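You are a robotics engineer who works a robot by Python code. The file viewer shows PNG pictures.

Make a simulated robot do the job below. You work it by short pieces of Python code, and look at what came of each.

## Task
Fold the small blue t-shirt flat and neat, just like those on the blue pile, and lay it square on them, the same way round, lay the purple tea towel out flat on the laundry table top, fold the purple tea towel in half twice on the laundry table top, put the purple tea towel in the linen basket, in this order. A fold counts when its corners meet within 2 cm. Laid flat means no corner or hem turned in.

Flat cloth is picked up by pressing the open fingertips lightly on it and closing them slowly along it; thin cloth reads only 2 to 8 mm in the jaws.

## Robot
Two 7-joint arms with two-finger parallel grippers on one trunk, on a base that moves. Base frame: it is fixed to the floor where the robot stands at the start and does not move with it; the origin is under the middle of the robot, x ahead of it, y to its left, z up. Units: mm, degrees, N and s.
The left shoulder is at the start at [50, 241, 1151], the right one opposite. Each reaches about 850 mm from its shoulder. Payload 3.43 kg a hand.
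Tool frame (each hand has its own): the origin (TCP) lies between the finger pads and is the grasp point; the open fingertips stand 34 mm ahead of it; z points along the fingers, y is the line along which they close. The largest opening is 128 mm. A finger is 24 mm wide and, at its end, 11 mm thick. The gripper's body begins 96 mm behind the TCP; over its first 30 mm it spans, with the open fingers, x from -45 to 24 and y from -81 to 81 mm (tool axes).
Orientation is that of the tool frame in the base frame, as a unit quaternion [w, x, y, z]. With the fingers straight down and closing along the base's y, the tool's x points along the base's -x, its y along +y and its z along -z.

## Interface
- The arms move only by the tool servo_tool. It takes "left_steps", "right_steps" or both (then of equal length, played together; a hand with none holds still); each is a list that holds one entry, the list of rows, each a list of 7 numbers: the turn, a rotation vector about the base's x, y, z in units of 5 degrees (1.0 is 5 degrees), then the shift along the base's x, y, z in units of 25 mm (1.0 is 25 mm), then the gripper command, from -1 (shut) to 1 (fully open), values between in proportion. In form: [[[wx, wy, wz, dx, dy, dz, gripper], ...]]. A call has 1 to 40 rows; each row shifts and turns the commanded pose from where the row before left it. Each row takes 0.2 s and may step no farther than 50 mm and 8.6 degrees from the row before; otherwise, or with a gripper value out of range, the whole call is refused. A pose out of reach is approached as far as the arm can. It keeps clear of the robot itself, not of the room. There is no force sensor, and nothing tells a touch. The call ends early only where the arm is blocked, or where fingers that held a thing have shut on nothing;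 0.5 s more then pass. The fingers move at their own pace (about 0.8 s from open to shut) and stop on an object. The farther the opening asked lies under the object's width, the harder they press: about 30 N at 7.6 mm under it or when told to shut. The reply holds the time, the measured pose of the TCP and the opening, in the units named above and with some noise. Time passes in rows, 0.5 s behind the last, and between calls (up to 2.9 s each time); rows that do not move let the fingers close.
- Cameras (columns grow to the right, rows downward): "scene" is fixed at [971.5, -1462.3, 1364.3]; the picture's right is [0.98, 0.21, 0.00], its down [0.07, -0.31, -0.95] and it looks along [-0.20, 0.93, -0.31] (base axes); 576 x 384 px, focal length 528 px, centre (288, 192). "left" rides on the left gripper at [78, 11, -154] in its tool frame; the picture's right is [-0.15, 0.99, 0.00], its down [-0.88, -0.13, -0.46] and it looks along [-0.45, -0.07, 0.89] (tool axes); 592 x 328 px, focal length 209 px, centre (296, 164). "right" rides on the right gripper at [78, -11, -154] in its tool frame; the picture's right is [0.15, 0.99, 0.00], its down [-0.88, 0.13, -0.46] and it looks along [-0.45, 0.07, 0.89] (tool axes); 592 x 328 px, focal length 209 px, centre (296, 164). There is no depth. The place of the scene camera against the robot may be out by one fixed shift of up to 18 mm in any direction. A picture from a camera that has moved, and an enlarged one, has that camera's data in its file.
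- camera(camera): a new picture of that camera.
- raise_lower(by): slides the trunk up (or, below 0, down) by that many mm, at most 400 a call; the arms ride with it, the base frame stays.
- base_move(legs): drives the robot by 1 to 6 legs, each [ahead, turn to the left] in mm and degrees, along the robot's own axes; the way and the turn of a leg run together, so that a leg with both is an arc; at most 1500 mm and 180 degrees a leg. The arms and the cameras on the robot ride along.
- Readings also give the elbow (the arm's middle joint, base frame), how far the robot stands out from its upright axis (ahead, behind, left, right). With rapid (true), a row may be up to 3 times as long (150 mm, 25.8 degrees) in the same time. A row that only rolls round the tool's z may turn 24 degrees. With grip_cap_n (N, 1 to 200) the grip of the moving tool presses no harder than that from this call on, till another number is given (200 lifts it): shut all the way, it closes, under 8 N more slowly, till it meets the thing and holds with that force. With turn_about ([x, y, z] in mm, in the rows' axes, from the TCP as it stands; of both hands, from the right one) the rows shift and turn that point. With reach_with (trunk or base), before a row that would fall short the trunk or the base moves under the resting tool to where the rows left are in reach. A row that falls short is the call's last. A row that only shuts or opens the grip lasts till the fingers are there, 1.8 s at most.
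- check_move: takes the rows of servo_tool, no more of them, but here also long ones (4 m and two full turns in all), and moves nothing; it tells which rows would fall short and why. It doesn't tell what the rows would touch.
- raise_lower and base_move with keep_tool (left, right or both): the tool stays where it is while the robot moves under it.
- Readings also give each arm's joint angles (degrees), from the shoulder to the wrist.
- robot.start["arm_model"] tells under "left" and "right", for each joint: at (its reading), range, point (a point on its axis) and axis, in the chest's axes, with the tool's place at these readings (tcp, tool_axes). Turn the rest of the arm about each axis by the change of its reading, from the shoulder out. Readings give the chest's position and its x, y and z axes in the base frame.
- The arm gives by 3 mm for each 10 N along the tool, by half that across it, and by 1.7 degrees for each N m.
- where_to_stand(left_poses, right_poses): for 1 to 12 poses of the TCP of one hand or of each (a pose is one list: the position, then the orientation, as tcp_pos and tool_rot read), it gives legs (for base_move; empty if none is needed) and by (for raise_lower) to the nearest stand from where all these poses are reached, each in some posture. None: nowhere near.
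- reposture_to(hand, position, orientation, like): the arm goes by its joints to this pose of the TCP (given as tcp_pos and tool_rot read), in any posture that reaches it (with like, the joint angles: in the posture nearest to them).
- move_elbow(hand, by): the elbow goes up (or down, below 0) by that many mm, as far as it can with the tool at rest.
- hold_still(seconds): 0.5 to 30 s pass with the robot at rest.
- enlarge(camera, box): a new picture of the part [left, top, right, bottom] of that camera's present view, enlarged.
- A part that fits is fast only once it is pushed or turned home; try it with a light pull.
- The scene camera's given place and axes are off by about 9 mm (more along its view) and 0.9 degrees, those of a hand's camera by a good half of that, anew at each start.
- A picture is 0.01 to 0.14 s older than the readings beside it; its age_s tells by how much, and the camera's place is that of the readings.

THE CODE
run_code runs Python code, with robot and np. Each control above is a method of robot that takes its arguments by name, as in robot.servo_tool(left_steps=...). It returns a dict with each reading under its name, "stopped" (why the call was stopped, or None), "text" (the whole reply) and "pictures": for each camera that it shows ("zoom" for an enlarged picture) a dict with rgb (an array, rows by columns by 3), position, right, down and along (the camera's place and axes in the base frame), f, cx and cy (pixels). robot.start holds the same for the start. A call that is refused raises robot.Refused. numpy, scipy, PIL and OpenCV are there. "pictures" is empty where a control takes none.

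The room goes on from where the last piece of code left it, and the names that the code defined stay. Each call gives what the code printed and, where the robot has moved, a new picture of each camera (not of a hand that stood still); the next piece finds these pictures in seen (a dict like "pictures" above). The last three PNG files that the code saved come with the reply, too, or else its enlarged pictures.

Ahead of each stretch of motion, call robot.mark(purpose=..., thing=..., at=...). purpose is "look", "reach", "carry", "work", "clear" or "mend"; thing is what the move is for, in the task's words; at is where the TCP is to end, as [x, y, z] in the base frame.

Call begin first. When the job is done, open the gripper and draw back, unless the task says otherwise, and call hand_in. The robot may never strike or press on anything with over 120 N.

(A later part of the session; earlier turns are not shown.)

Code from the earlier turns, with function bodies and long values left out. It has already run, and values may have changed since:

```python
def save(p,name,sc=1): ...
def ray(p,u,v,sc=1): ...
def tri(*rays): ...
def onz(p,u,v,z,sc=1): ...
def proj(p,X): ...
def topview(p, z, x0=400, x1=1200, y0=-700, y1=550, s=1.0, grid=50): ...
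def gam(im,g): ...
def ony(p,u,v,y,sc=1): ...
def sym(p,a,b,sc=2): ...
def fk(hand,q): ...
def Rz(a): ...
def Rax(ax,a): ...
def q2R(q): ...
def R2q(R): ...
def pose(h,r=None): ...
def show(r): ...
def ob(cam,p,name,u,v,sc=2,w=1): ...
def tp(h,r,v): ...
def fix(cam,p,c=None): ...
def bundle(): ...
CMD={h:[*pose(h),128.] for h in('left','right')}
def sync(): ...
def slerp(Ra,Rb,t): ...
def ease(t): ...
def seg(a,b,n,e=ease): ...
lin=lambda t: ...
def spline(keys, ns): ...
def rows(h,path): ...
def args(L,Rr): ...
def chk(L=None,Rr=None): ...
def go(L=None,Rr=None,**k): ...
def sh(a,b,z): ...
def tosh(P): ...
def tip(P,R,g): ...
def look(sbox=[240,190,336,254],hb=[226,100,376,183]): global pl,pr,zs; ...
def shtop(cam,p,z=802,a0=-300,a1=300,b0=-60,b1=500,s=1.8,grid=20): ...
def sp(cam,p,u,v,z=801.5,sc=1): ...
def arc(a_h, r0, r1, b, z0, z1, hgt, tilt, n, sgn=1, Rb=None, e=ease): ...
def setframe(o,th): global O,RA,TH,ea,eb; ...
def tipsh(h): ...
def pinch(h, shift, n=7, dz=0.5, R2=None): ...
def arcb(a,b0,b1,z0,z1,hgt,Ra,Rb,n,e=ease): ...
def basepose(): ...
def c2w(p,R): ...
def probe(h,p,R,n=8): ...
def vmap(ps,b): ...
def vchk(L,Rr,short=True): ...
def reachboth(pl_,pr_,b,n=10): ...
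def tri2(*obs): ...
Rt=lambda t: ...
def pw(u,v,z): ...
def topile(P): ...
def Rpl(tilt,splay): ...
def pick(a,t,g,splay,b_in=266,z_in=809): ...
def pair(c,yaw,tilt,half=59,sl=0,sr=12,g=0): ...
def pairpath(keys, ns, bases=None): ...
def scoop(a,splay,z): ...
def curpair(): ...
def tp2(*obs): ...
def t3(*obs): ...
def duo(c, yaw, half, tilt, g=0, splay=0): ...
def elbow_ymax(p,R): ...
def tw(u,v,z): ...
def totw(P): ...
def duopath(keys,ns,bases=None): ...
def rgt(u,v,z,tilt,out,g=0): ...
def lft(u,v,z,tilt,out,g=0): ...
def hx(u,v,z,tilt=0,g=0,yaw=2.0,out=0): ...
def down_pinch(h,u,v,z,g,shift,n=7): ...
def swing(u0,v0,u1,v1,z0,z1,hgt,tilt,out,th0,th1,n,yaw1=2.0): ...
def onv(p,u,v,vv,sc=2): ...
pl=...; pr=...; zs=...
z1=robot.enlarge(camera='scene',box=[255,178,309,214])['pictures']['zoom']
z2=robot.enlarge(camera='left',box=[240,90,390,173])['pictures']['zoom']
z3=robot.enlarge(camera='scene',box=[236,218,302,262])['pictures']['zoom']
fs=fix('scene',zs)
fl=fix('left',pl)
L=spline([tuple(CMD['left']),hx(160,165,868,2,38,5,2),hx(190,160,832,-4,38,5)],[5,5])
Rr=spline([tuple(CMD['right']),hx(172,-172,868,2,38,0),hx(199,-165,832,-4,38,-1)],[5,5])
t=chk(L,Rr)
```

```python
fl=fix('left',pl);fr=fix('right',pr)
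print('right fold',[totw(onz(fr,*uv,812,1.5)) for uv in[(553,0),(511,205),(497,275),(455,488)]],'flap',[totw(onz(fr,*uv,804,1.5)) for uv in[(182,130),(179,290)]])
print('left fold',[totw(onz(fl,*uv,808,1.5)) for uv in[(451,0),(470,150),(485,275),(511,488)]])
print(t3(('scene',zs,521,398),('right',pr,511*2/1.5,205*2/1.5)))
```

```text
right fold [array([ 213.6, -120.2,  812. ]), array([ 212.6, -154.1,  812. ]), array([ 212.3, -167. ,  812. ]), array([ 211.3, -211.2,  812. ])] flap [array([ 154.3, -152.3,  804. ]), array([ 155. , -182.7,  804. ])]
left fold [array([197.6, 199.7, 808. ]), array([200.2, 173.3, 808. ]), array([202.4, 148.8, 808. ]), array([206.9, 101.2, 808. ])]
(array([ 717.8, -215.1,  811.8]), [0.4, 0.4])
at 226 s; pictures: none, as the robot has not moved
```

```python
def scoop2(h,uc,v,yaw,g=38,n=9):
    P=spline([tuple(CMD[h]),hx(uc,v,799.6,-4,g,yaw)],[5]);P.append(P[-1])
    for i in range(1,n+2):
        s=np.clip((i-0.7)/n,0,1)
        P.append(hx(uc-4*s,v,799.6+1.0*s,-4-6*s**2,g*max(0,1-i/n),yaw))
    return P
L=scoop2('left',186,160,5);Rr=scoop2('right',197.5,-165,-1)
t=chk(L,Rr)
if 'every row' in t:
    r=go(L,Rr)
    look([248,215,320,263])
```

```text
left_steps 16 max step 6.5 max turn 1.2
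right_steps 16 max step 6.5 max turn 1.2
every row is in reach
stopped: None clock 229.9 base [205.3, -87.1, 5.2] chest [207.3, -86.6, 1150.9]
left [673.3  95.8 835.5] z [-0.17 -0.03 -0.99] y [ 0.97  0.15 -0.17] gap 5.9 q [94, 26, -112, 82, 106, -76, -35] elb [511.0, 303.0, 1166.0]
right [ 706.6 -226.4  835.5] z [-0.17 -0.01 -0.99] y [ 0.98  0.04 -0.17] gap 2.2 q [91, 32, -107, 82, -79, 80, -40] elb [563.0, -447.0, 1151.0]
 err left [ 0.9 -1.5  1.4] [-0.1 -0.3  0.2]
 err right [1.7 0.5 1.4] [-0.1 -0.3 -0.1]
at 230 s; pictures: scene, right, left, z1.png, z2.png, z3.png
```

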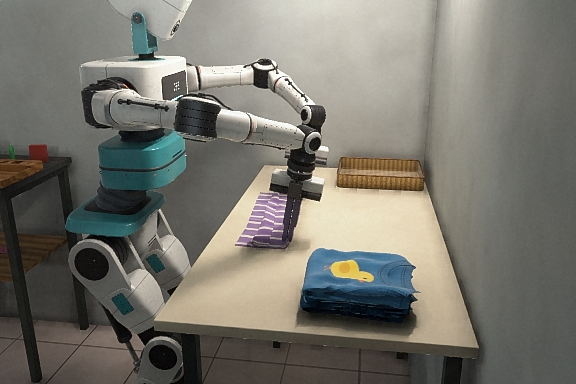

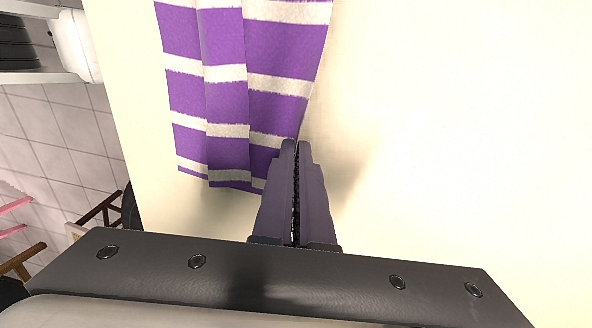

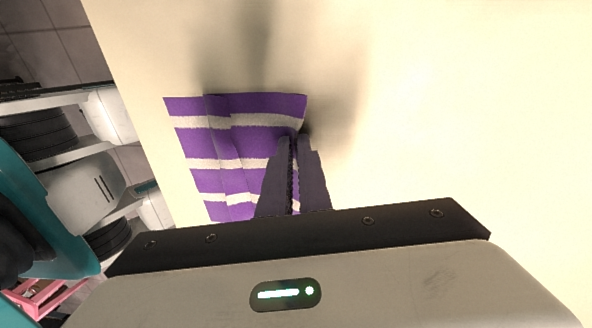

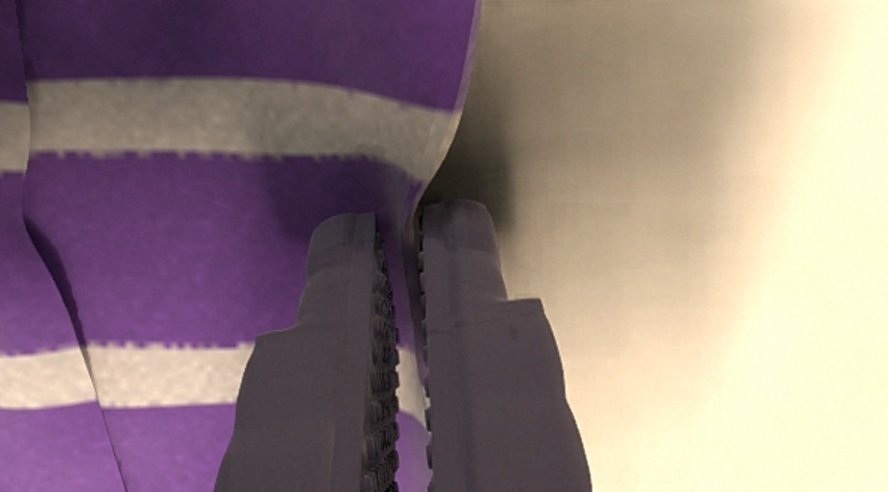

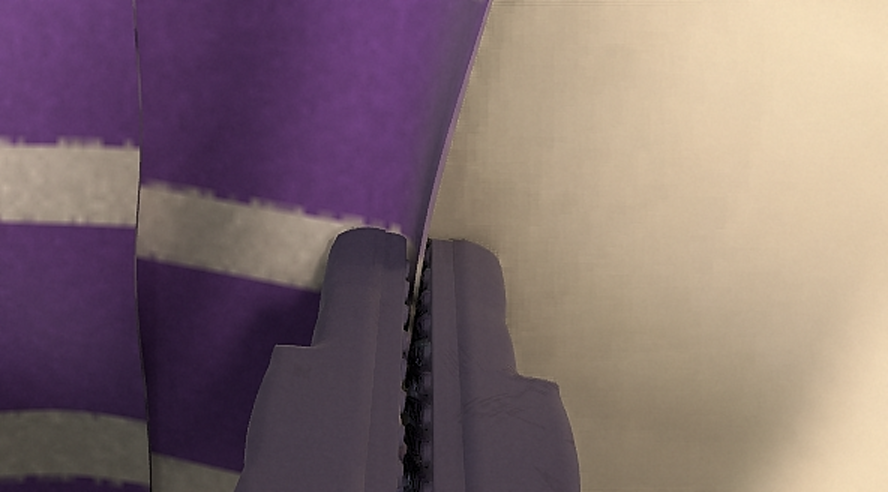

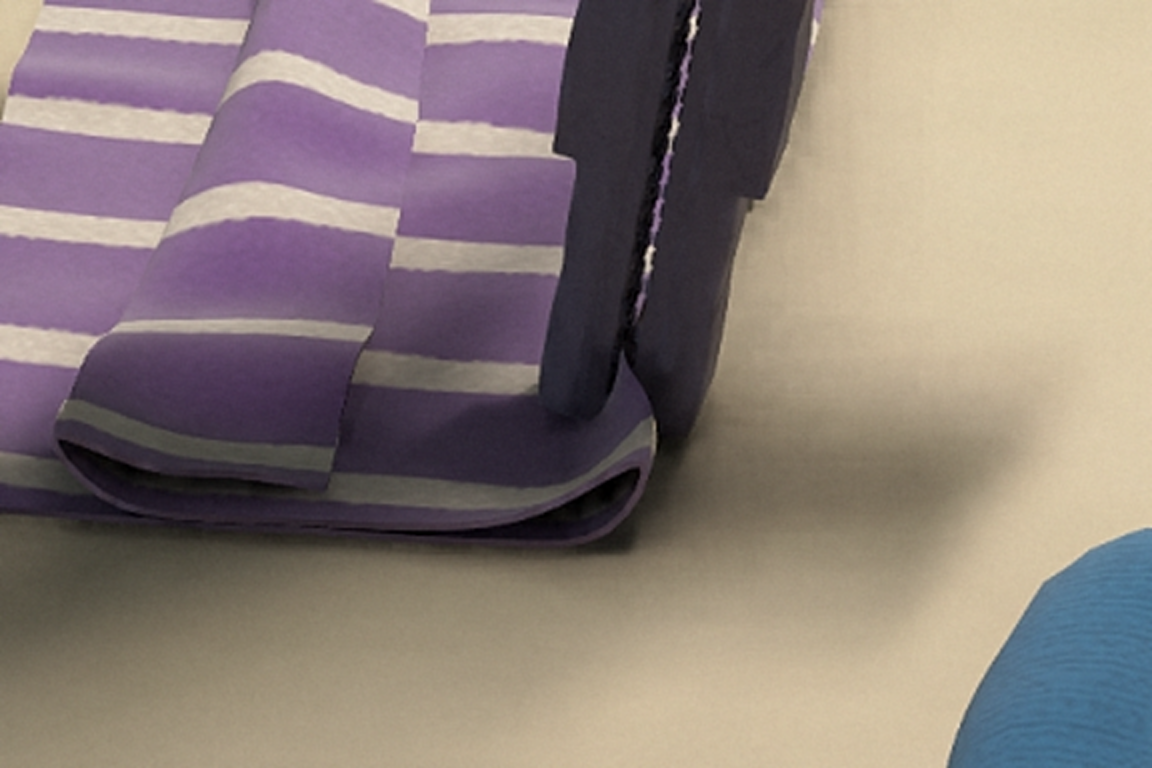

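```python
L=spline([tuple(CMD['left']),hx(178,160,850,-8,0,4),hx(158,160,920,0,0,2)],[5,6])
Rr=spline([tuple(CMD['right']),hx(190,-165,850,-8,0,0),hx(170,-165,920,0,0,2)],[5,6])
t=chk(L,Rr)
print([elbow_ymax(p,R) for p,R,g in L[::2]],elbow_ymax(*L[-1][:2]))
if 'every row' in t and max(elbow_ymax(p,R) for p,R,g in L)<412:
    r=go(L,Rr)
    zs=robot.enlarge(camera='scene',box=[215,155,365,255])['pictures']['zoom'];save(zs,'z3.png',2)
    pl=robot.camera(camera='left')['pictures']['left']; save(pl,'l0.png',2)
    pr=robot.camera(camera='right')['pictures']['right']; save(pr,'r0.png',2)
```

```text
left_steps 11 max step 13.8 max turn 1.4
right_steps 11 max step 13.8 max turn 1.4
every row is in reach
[319, 323, 328, 336, 344, 352] 352
stopped: None clock 232.6 base [205.3, -87.1, 5.2] chest [207.8, -86.4, 1149.2]
left [642.9  94.  952.5] z [-0.01 -0.   -1.  ] y [ 1.    0.1  -0.01] gap 2.2 q [110, 34, -108, 102, 105, -81, -26] elb [475.0, 339.0, 1233.0]
right [ 677.4 -228.5  954.2] z [-0. -0. -1.] y [ 1.    0.09 -0.  ] gap 2.2 q [106, 41, -104, 103, -79, 85, -31] elb [532.0, -490.0, 1214.0]
 err left [ 0.3 -0.9 -1.5] [-0.2  0.3 -0.1]
 err right [1.8 0.2 0.2] [-0.2  0.2 -0.4]
at 233 s; pictures: scene, right, left, z3.png, l0.png, r0.png
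```

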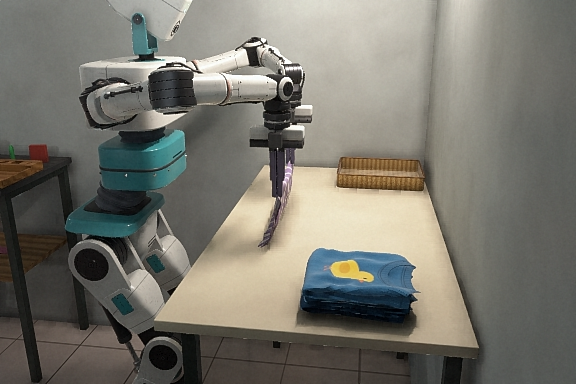

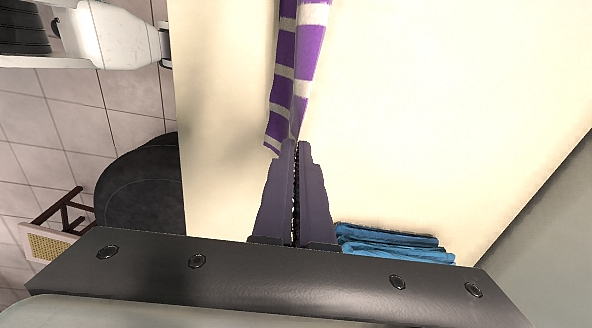

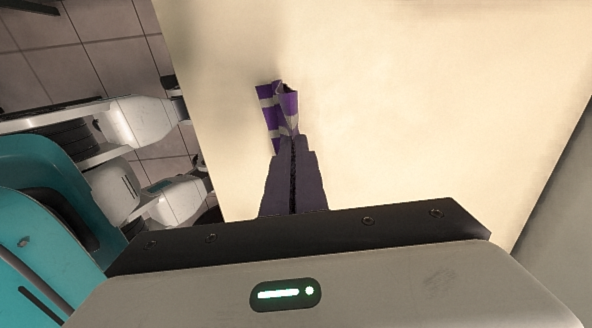

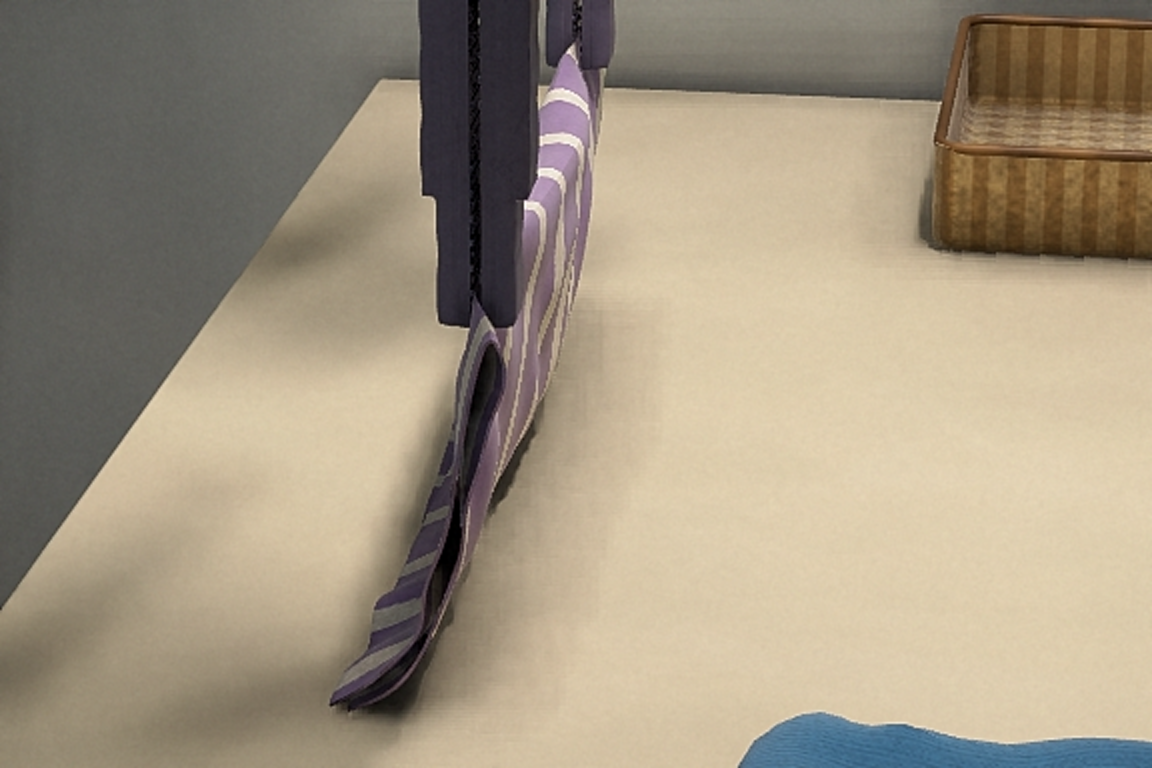

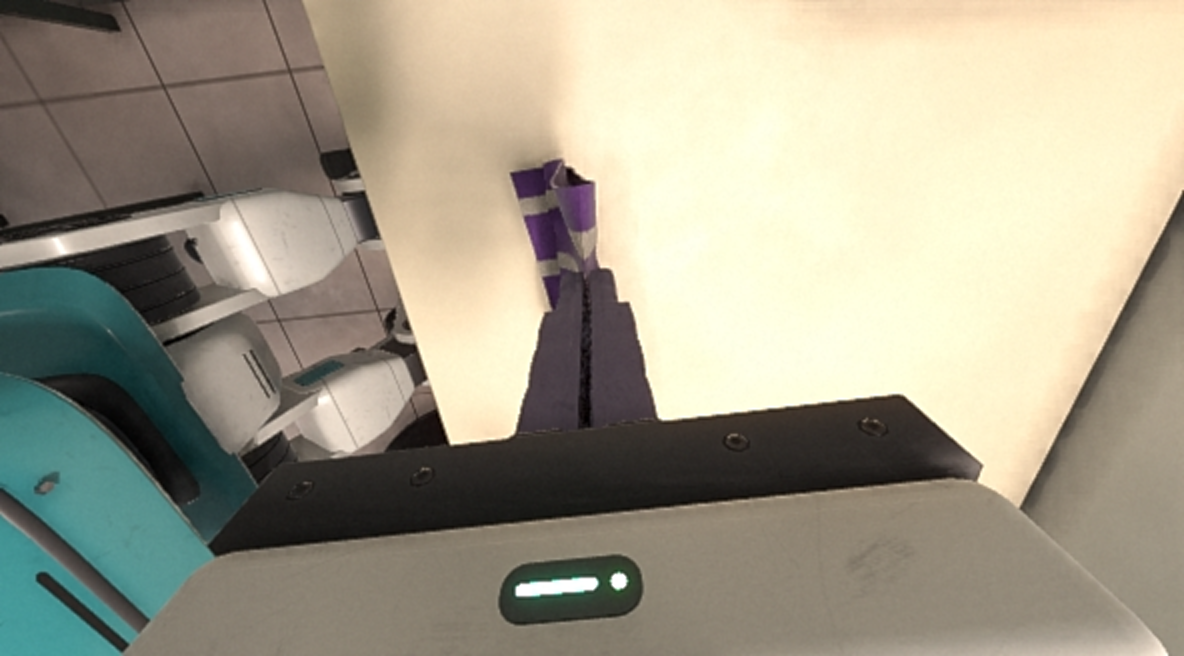

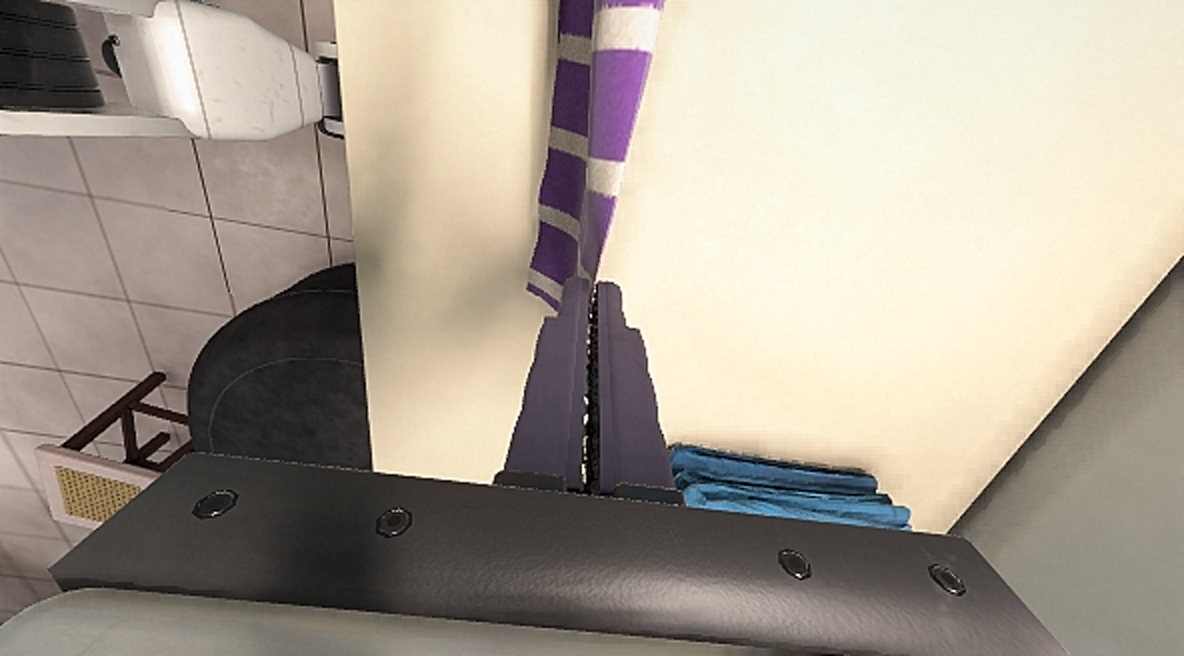

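```python
def laydown(h,v,ue):
    return spline([tuple(CMD[h]),hx(ue-62,v,872,-3,0,2),hx(ue-8,v,818,-8,0,2),hx(ue,v,807,-8,0,2),hx(ue,v,807,-8,0,2),hx(ue+3,v,807,-8,24,2),hx(ue+3,v,808,-8,26,2),hx(ue+5,v,862,-2,26,2)],[6,5,2,1,2,2,4])
L=laydown('left',160,288);Rr=laydown('right',-165,298)
t=chk(L,Rr)
print([elbow_ymax(p,R) for p,R,g in L[::2]],elbow_ymax(*L[-1][:2]))
if 'every row' in t and max(elbow_ymax(p,R) for p,R,g in L)<412:
    robot.mark(purpose='work',thing='purple tea towel',at=[float(v) for v in L[13][0].round()])
    r=go(L,Rr)
    zs=robot.enlarge(camera='scene',box=[240,178,360,258])['pictures']['zoom'];save(zs,'z3.png',2)
    pl=robot.camera(camera='left')['pictures']['left']; save(pl,'l0.png',2)
    pr=robot.camera(camera='right')['pictures']['right']; save(pr,'r0.png',2)
```

```text
left_steps 22 max step 20.9 max turn 1.5
right_steps 22 max step 20.9 max turn 1.5
every row is in reach
[347, 335, 321, 303, 275, 246, 234, 232, 230, 239, 258] 265
stopped: None clock 237.8 base [205.3, -87.1, 5.2] chest [207.8, -86.5, 1150.7]
left [778.2 103.1 894.7] z [-0.04 -0.   -1.  ] y [ 0.99  0.1  -0.04] gap 27.2 q [97, 16, -108, 58, 106, -81, -51] elb [531.0, 253.0, 1179.0]
right [ 810.4 -220.3  896.4] z [-0.04 -0.   -1.  ] y [ 0.99  0.1  -0.04] gap 27.2 q [95, 23, -103, 59, -79, 84, -55] elb [580.0, -398.0, 1170.0]
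 err left [-0.3 -0.6 -1.3] [ 0.1  0.3 -0. ]
 err right [ 0.9 -0.3  0.4] [ 0.1  0.1 -0. ]
at 238 s; pictures: scene, right, left, z3.png, l0.png, r0.png
```

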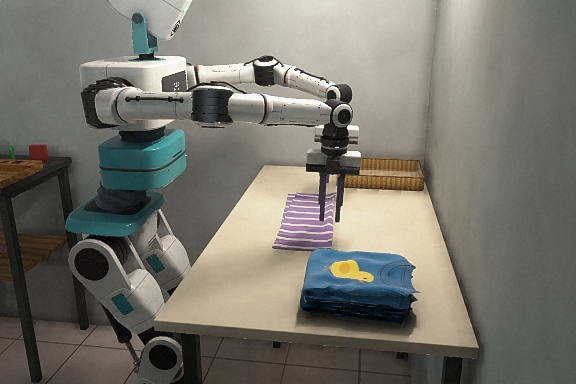

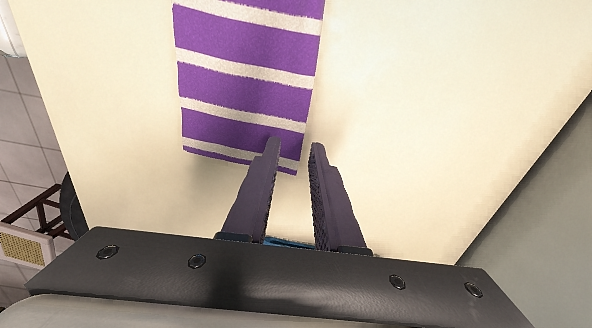

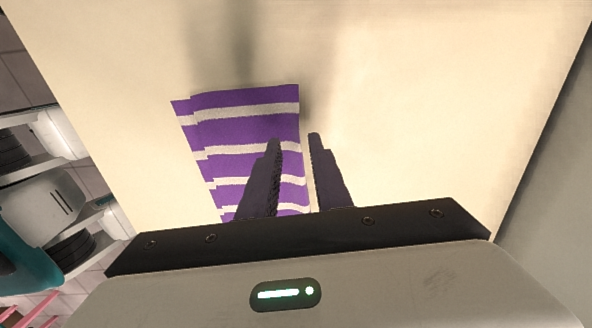

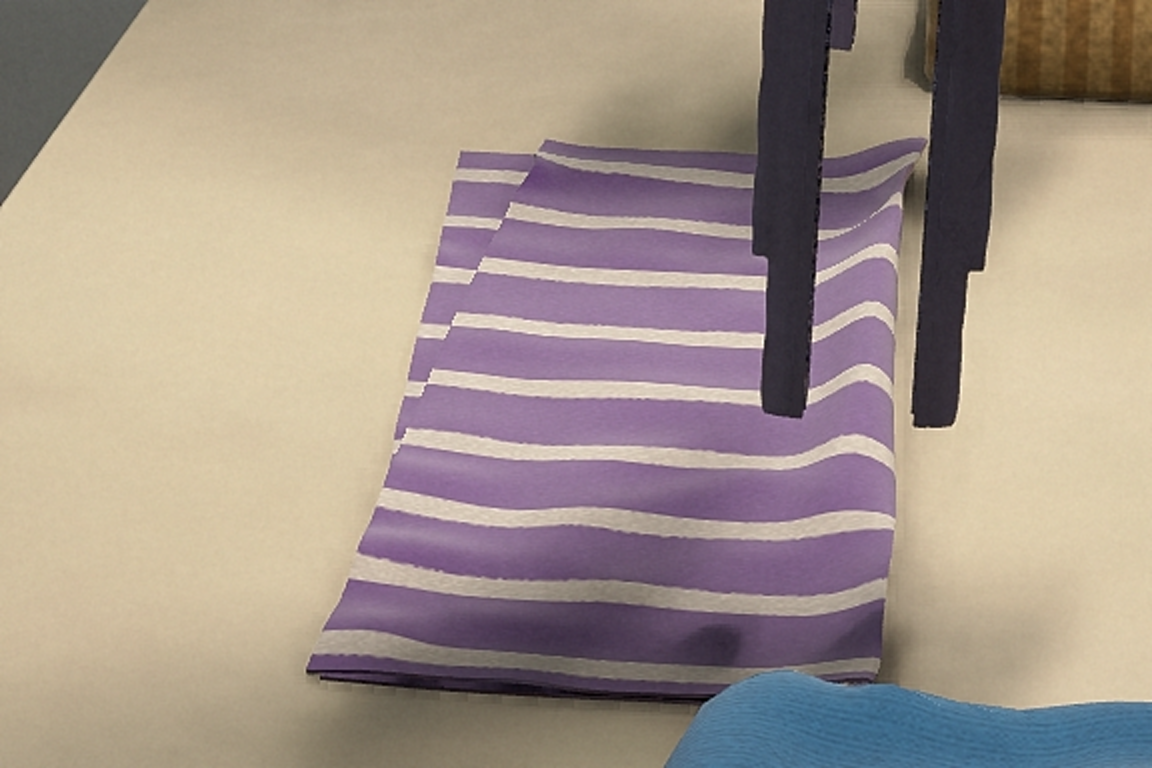

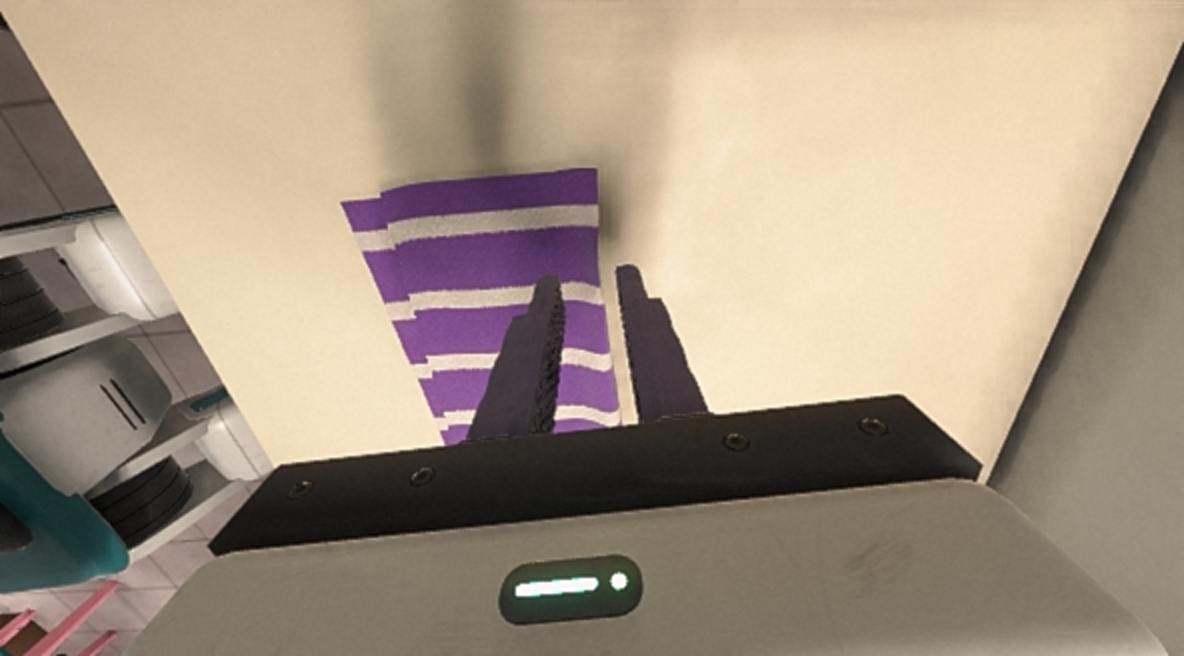

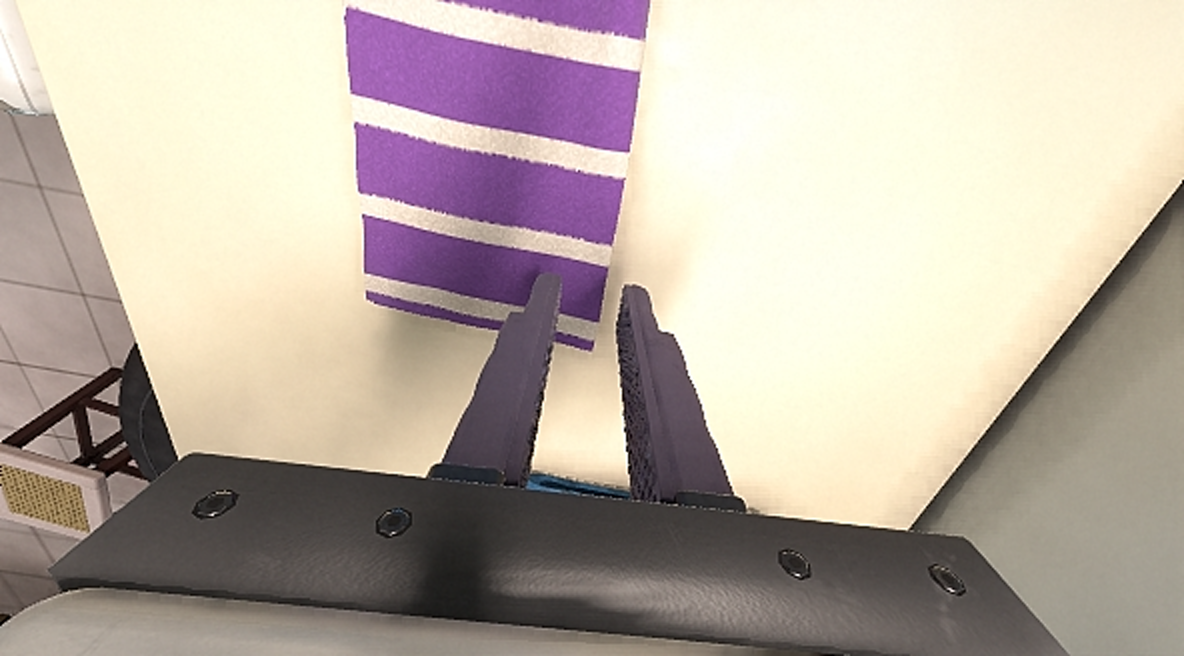

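```python
fs=fix('scene',zs);fl=fix('left',pl);fr=fix('right',pr)
print('bottom NL',totw(onz(fl,341,202,799.8,2)),totw(onz(fs,460,151,799.8,2)))
print('top NL',t3(('scene',zs,546,140),('left',pl,380,193)),totw(t3(('scene',zs,546,140),('left',pl,380,193))[0]))
print('fold L',totw(t3(('scene',zs,925,139),('left',pl,597,168))[0]))
print('top NR',totw(t3(('scene',zs,306,671),('right',pr,366,299))[0]),'fold R',totw(onz(fr,593,351,808,2)))
z1=robot.enlarge(camera='left',box=[150,65,320,159])['pictures']['zoom'];save(z1,'z1.png',2)
z2=robot.enlarge(camera='scene',box=[280,184,346,228])['pictures']['zoom'];save(z2,'z2.png',2)
```

```text
bottom NL [143.2 206.2 799.8] [142.4 208.4 799.8]
top NL (array([653.1, 145.2, 804.8]), [0.1, 0.1]) [171.7 209.6 804.8]
fold L [300.  211.5 810.7]
top NR [ 163.9 -219.   801.6] fold R [ 311.8 -223.3  808. ]
at 238 s; pictures: z1.png, z2.png
```

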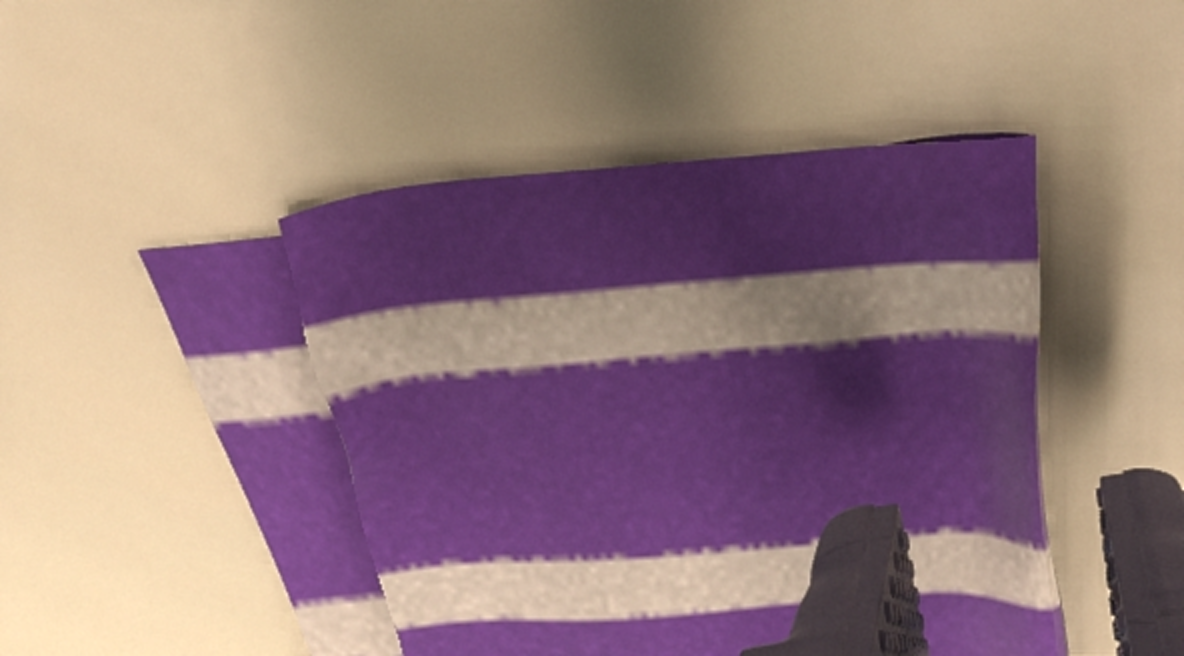

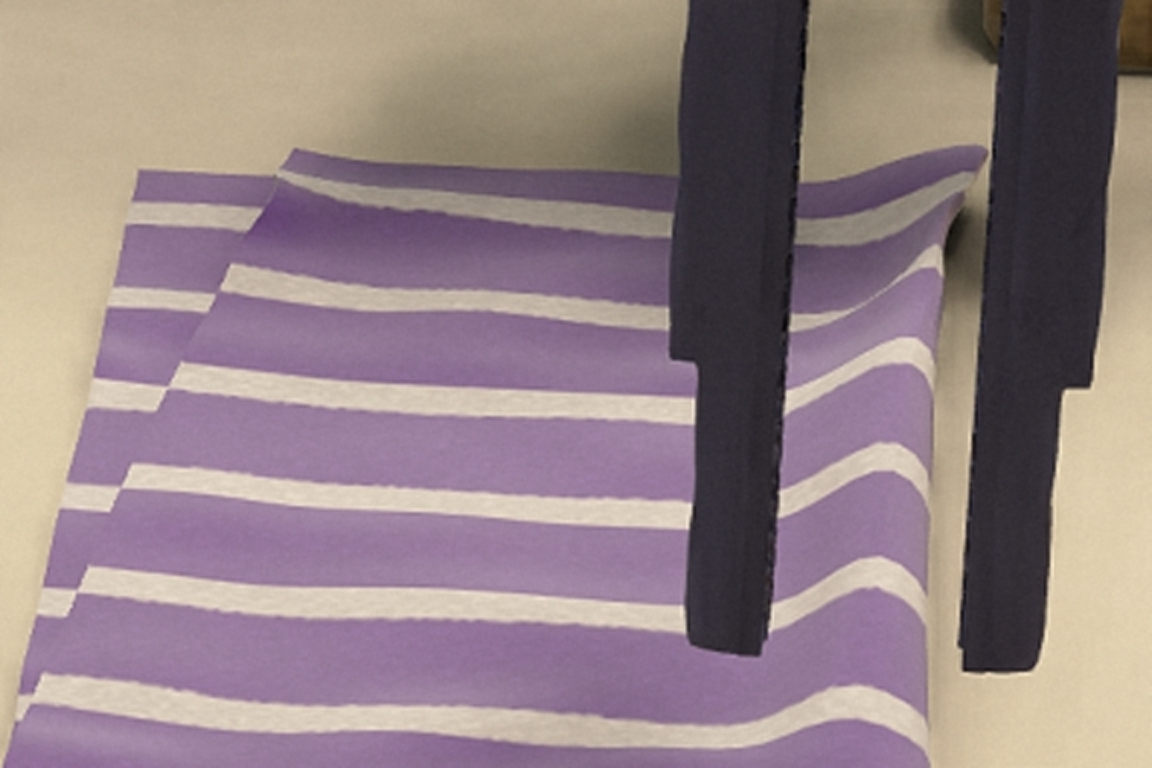

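```python
for n,a,b in[('top corner',(295,149),(279,218)),('s9 out',(282,168),(305,326)),('s9 in',(276,178),(332,402)),('s8 out',(231,264),(379,574)),('s8 in',(217,292),(399,630)),('bot corner',(137,170),(139,250)),('bot s9 out',(131,203),(186,356)),('bot s8 out',(111,289),(295,605)),('apex',(987,148),(1035,135))]:
    P,e=t3(('scene',z2,*a),('left',z1,*b));print(n,totw(P),e)
```

```text
top corner [171.8 210.  804.8] [0.0, 0.0]
s9 out [171.6 192.2 807. ] [0.1, 0.1]
s9 in [172.6 179.2 809.2] [0.4, 0.4]
s8 out [168.8 144.8 804.4] [0.1, 0.1]
s8 in [168.2 132.4 803.2] [0.3, 0.3]
bot corner [142.6 206.6 800.3] [0.2, 0.2]
bot s9 out [144.2 187.8 800.2] [0.1, 0.1]
bot s8 out [148.  138.4 800.7] [0.2, 0.2]
apex [300.4 211.3 810.8] [0.1, 0.1]
at 238 s; pictures: none, as the robot has not moved
```

```python
robot.mark(purpose='mend',thing='purple tea towel',at=[float(v) for v in hx(184,180,801.3,1,36,2)[0].round()])
L=spline([tuple(CMD['left']),hx(190,179,828,1,36,2),hx(184,180,801.5,1,36,2)],[6,4]);L.append(L[-1])
t=chk(L,None)
if 'every row' in t:
    r=go(L,None)
    z1=robot.enlarge(camera='left',box=[226,95,376,178])['pictures']['zoom'];save(z1,'z1.png',2)
    z2=robot.enlarge(camera='scene',box=[272,178,326,214])['pictures']['zoom'];save(z2,'z2.png',2)
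```

```text
left_steps 11 max step 27.1 max turn 0.5
every row is in reach
stopped: None clock 240.2 base [205.3, -87.1, 5.2] chest [207.4, -86.5, 1150.2]
left [666.4 115.7 835.7] z [ 0.02  0.   -1.  ] y [0.99 0.1  0.02] gap 36.2 q [98, 33, -116, 97, 94, -68, -28] elb [489.0, 335.0, 1181.0]
right [ 810.1 -220.2  896.5] z [-0.04 -0.   -1.  ] y [ 0.99  0.1  -0.04] gap 27.2 q [95, 23, -103, 59, -79, 84, -56] elb [580.0, -398.0, 1169.0]
 err left [-0.3 -0.7  0.2] [-0.1  0.  -0. ]
at 240 s; pictures: scene, left, z1.png, z2.png
```

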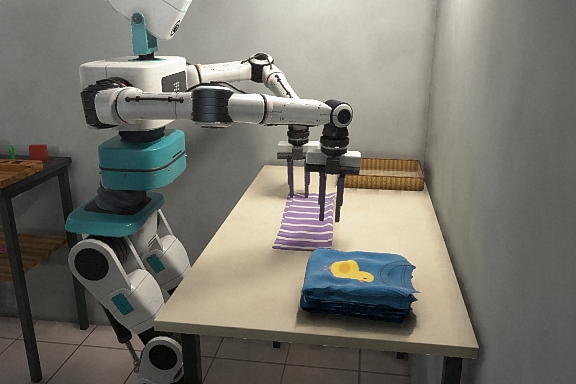

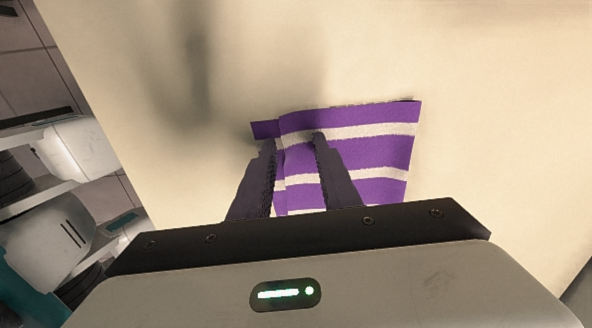

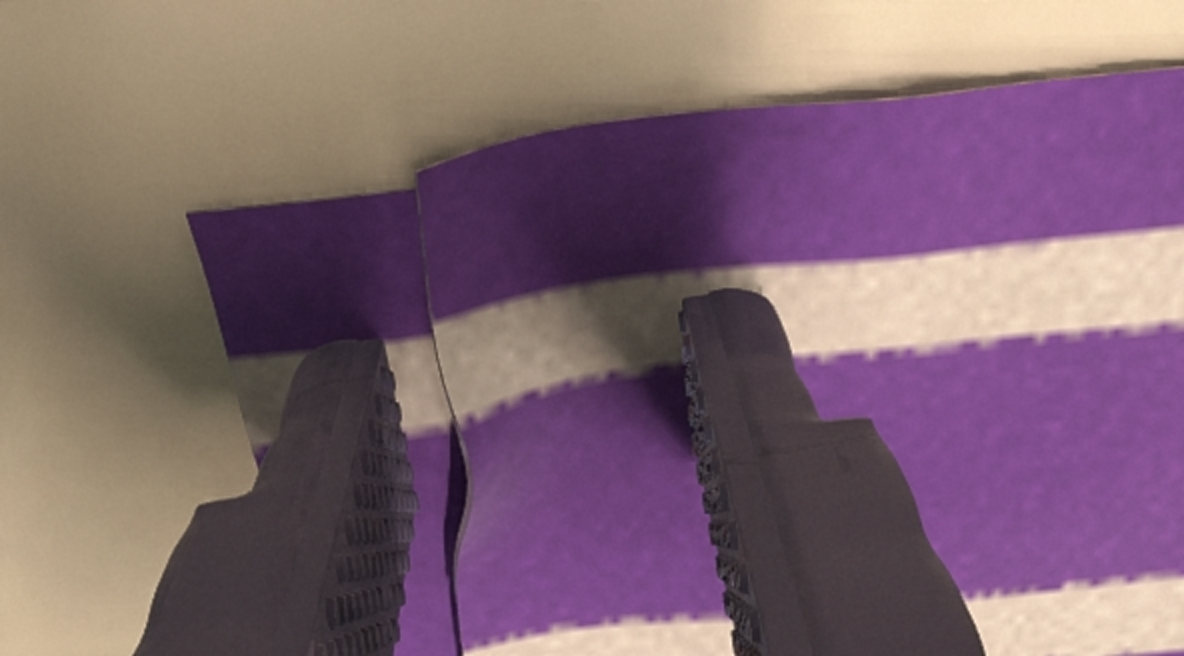

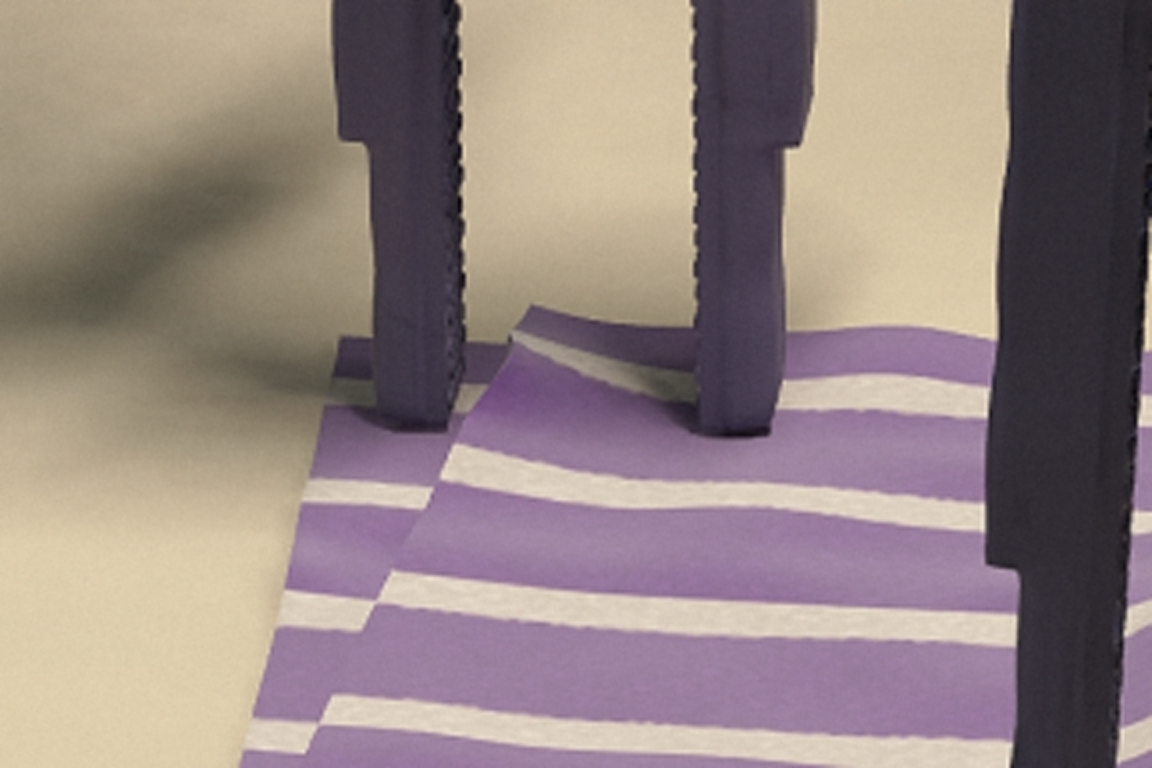

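```python
L=[hx(184,180,801.5,-1,36,2)]
n=9
for i in range(1,n+2):
    s=np.clip((i-0.7)/n,0,1)
    L.append(hx(184+16*s,180.5,801.5+0.8*s,-1-4*s**2,36*max(0,1-i/n),2))
r=go(L,None)
z1=robot.enlarge(camera='left',box=[226,95,376,178])['pictures']['zoom'];save(z1,'z1.png',2)
z2=robot.enlarge(camera='scene',box=[272,178,326,214])['pictures']['zoom'];save(z2,'z2.png',2)
```

```text
stopped: None clock 243.1 base [205.3, -87.1, 5.2] chest [207.3, -86.6, 1150.1]
left [686.1 117.5 836.5] z [-0.08 -0.01 -1.  ] y [ 0.99  0.1  -0.08] gap 2.3 q [96, 29, -113, 85, 101, -73, -37] elb [502.0, 318.0, 1171.0]
right [ 810.  -220.3  896.5] z [-0.04 -0.   -1.  ] y [ 0.99  0.1  -0.04] gap 27.2 q [95, 23, -103, 59, -79, 84, -56] elb [580.0, -398.0, 1169.0]
 err left [-0.1 -0.8  0.3] [-0.2 -0.3  0.2]
at 243 s; pictures: scene, left, z1.png, z2.png
```

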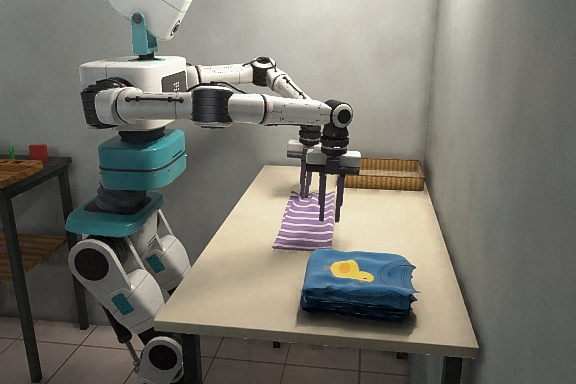

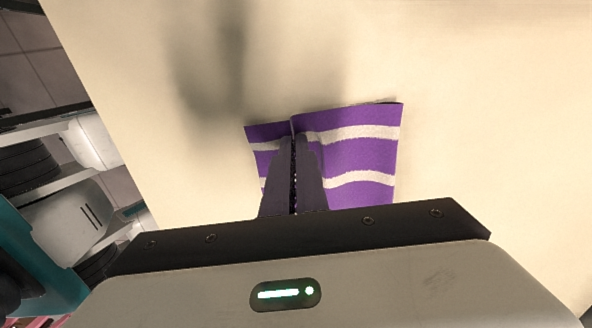

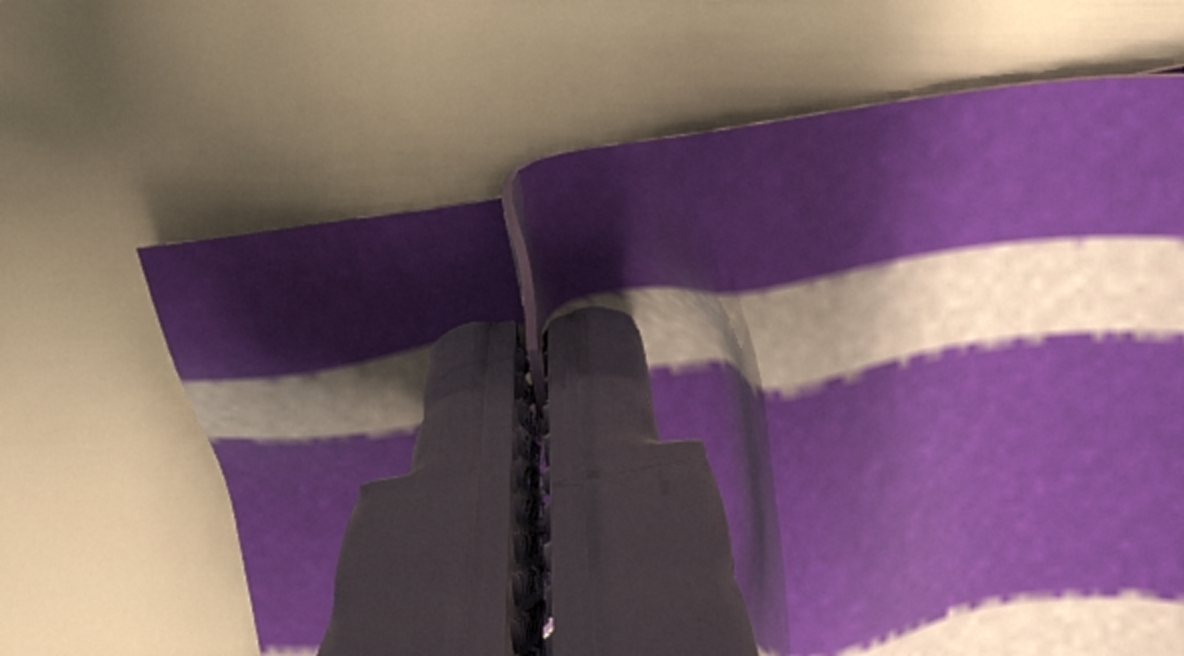

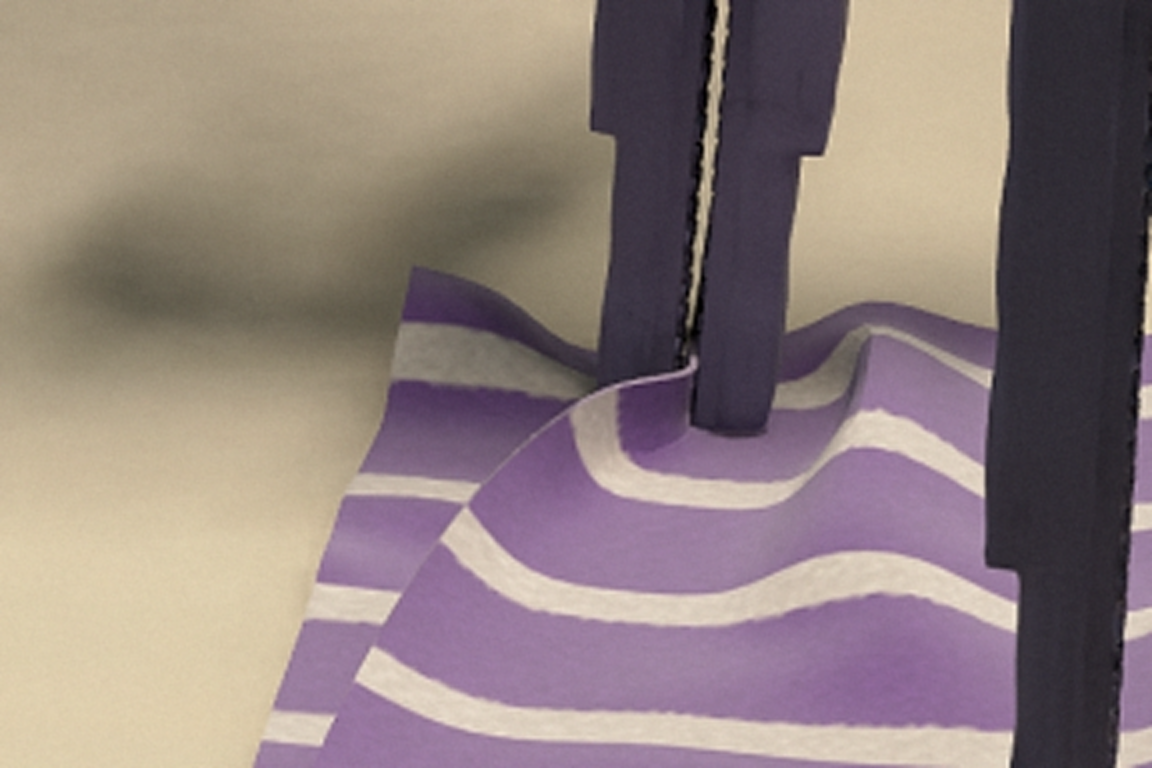

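```python
L=spline([tuple(CMD['left']),hx(194,180,818,0,0,2),hx(176,179,828,10,0,2,3),hx(158,178,820,20,0,2,5)],[3,3,4])
t=chk(L,None);print(max(elbow_ymax(p,R) for p,R,g in L))
if 'every row' in t:
    r=go(L,None)
    z1=robot.enlarge(camera='left',box=[226,80,416,185])['pictures']['zoom'];save(z1,'z1.png',2)
    z2=robot.enlarge(camera='scene',box=[268,178,340,226])['pictures']['zoom'];save(z2,'z2.png',2)
```

```text
left_steps 10 max step 9.8 max turn 3.5
every row is in reach
370
stopped: None clock 245.5 base [205.3, -87.1, 5.2] chest [207.7, -86.4, 1150.6]
left [630.2 107.7 850.6] z [ 0.33  0.12 -0.94] y [0.94 0.09 0.34] gap 2.2 q [105, 33, -122, 121, 66, -68, 5] elb [483.0, 338.0, 1208.0]
right [ 810.3 -220.1  896.2] z [-0.04 -0.   -1.  ] y [ 0.99  0.1  -0.04] gap 27.2 q [95, 23, -103, 59, -79, 84, -56] elb [580.0, -398.0, 1169.0]
 err left [-0.1 -1.  -1.2] [ 0.2  0.1 -0.2]
at 246 s; pictures: scene, left, z1.png, z2.png
```

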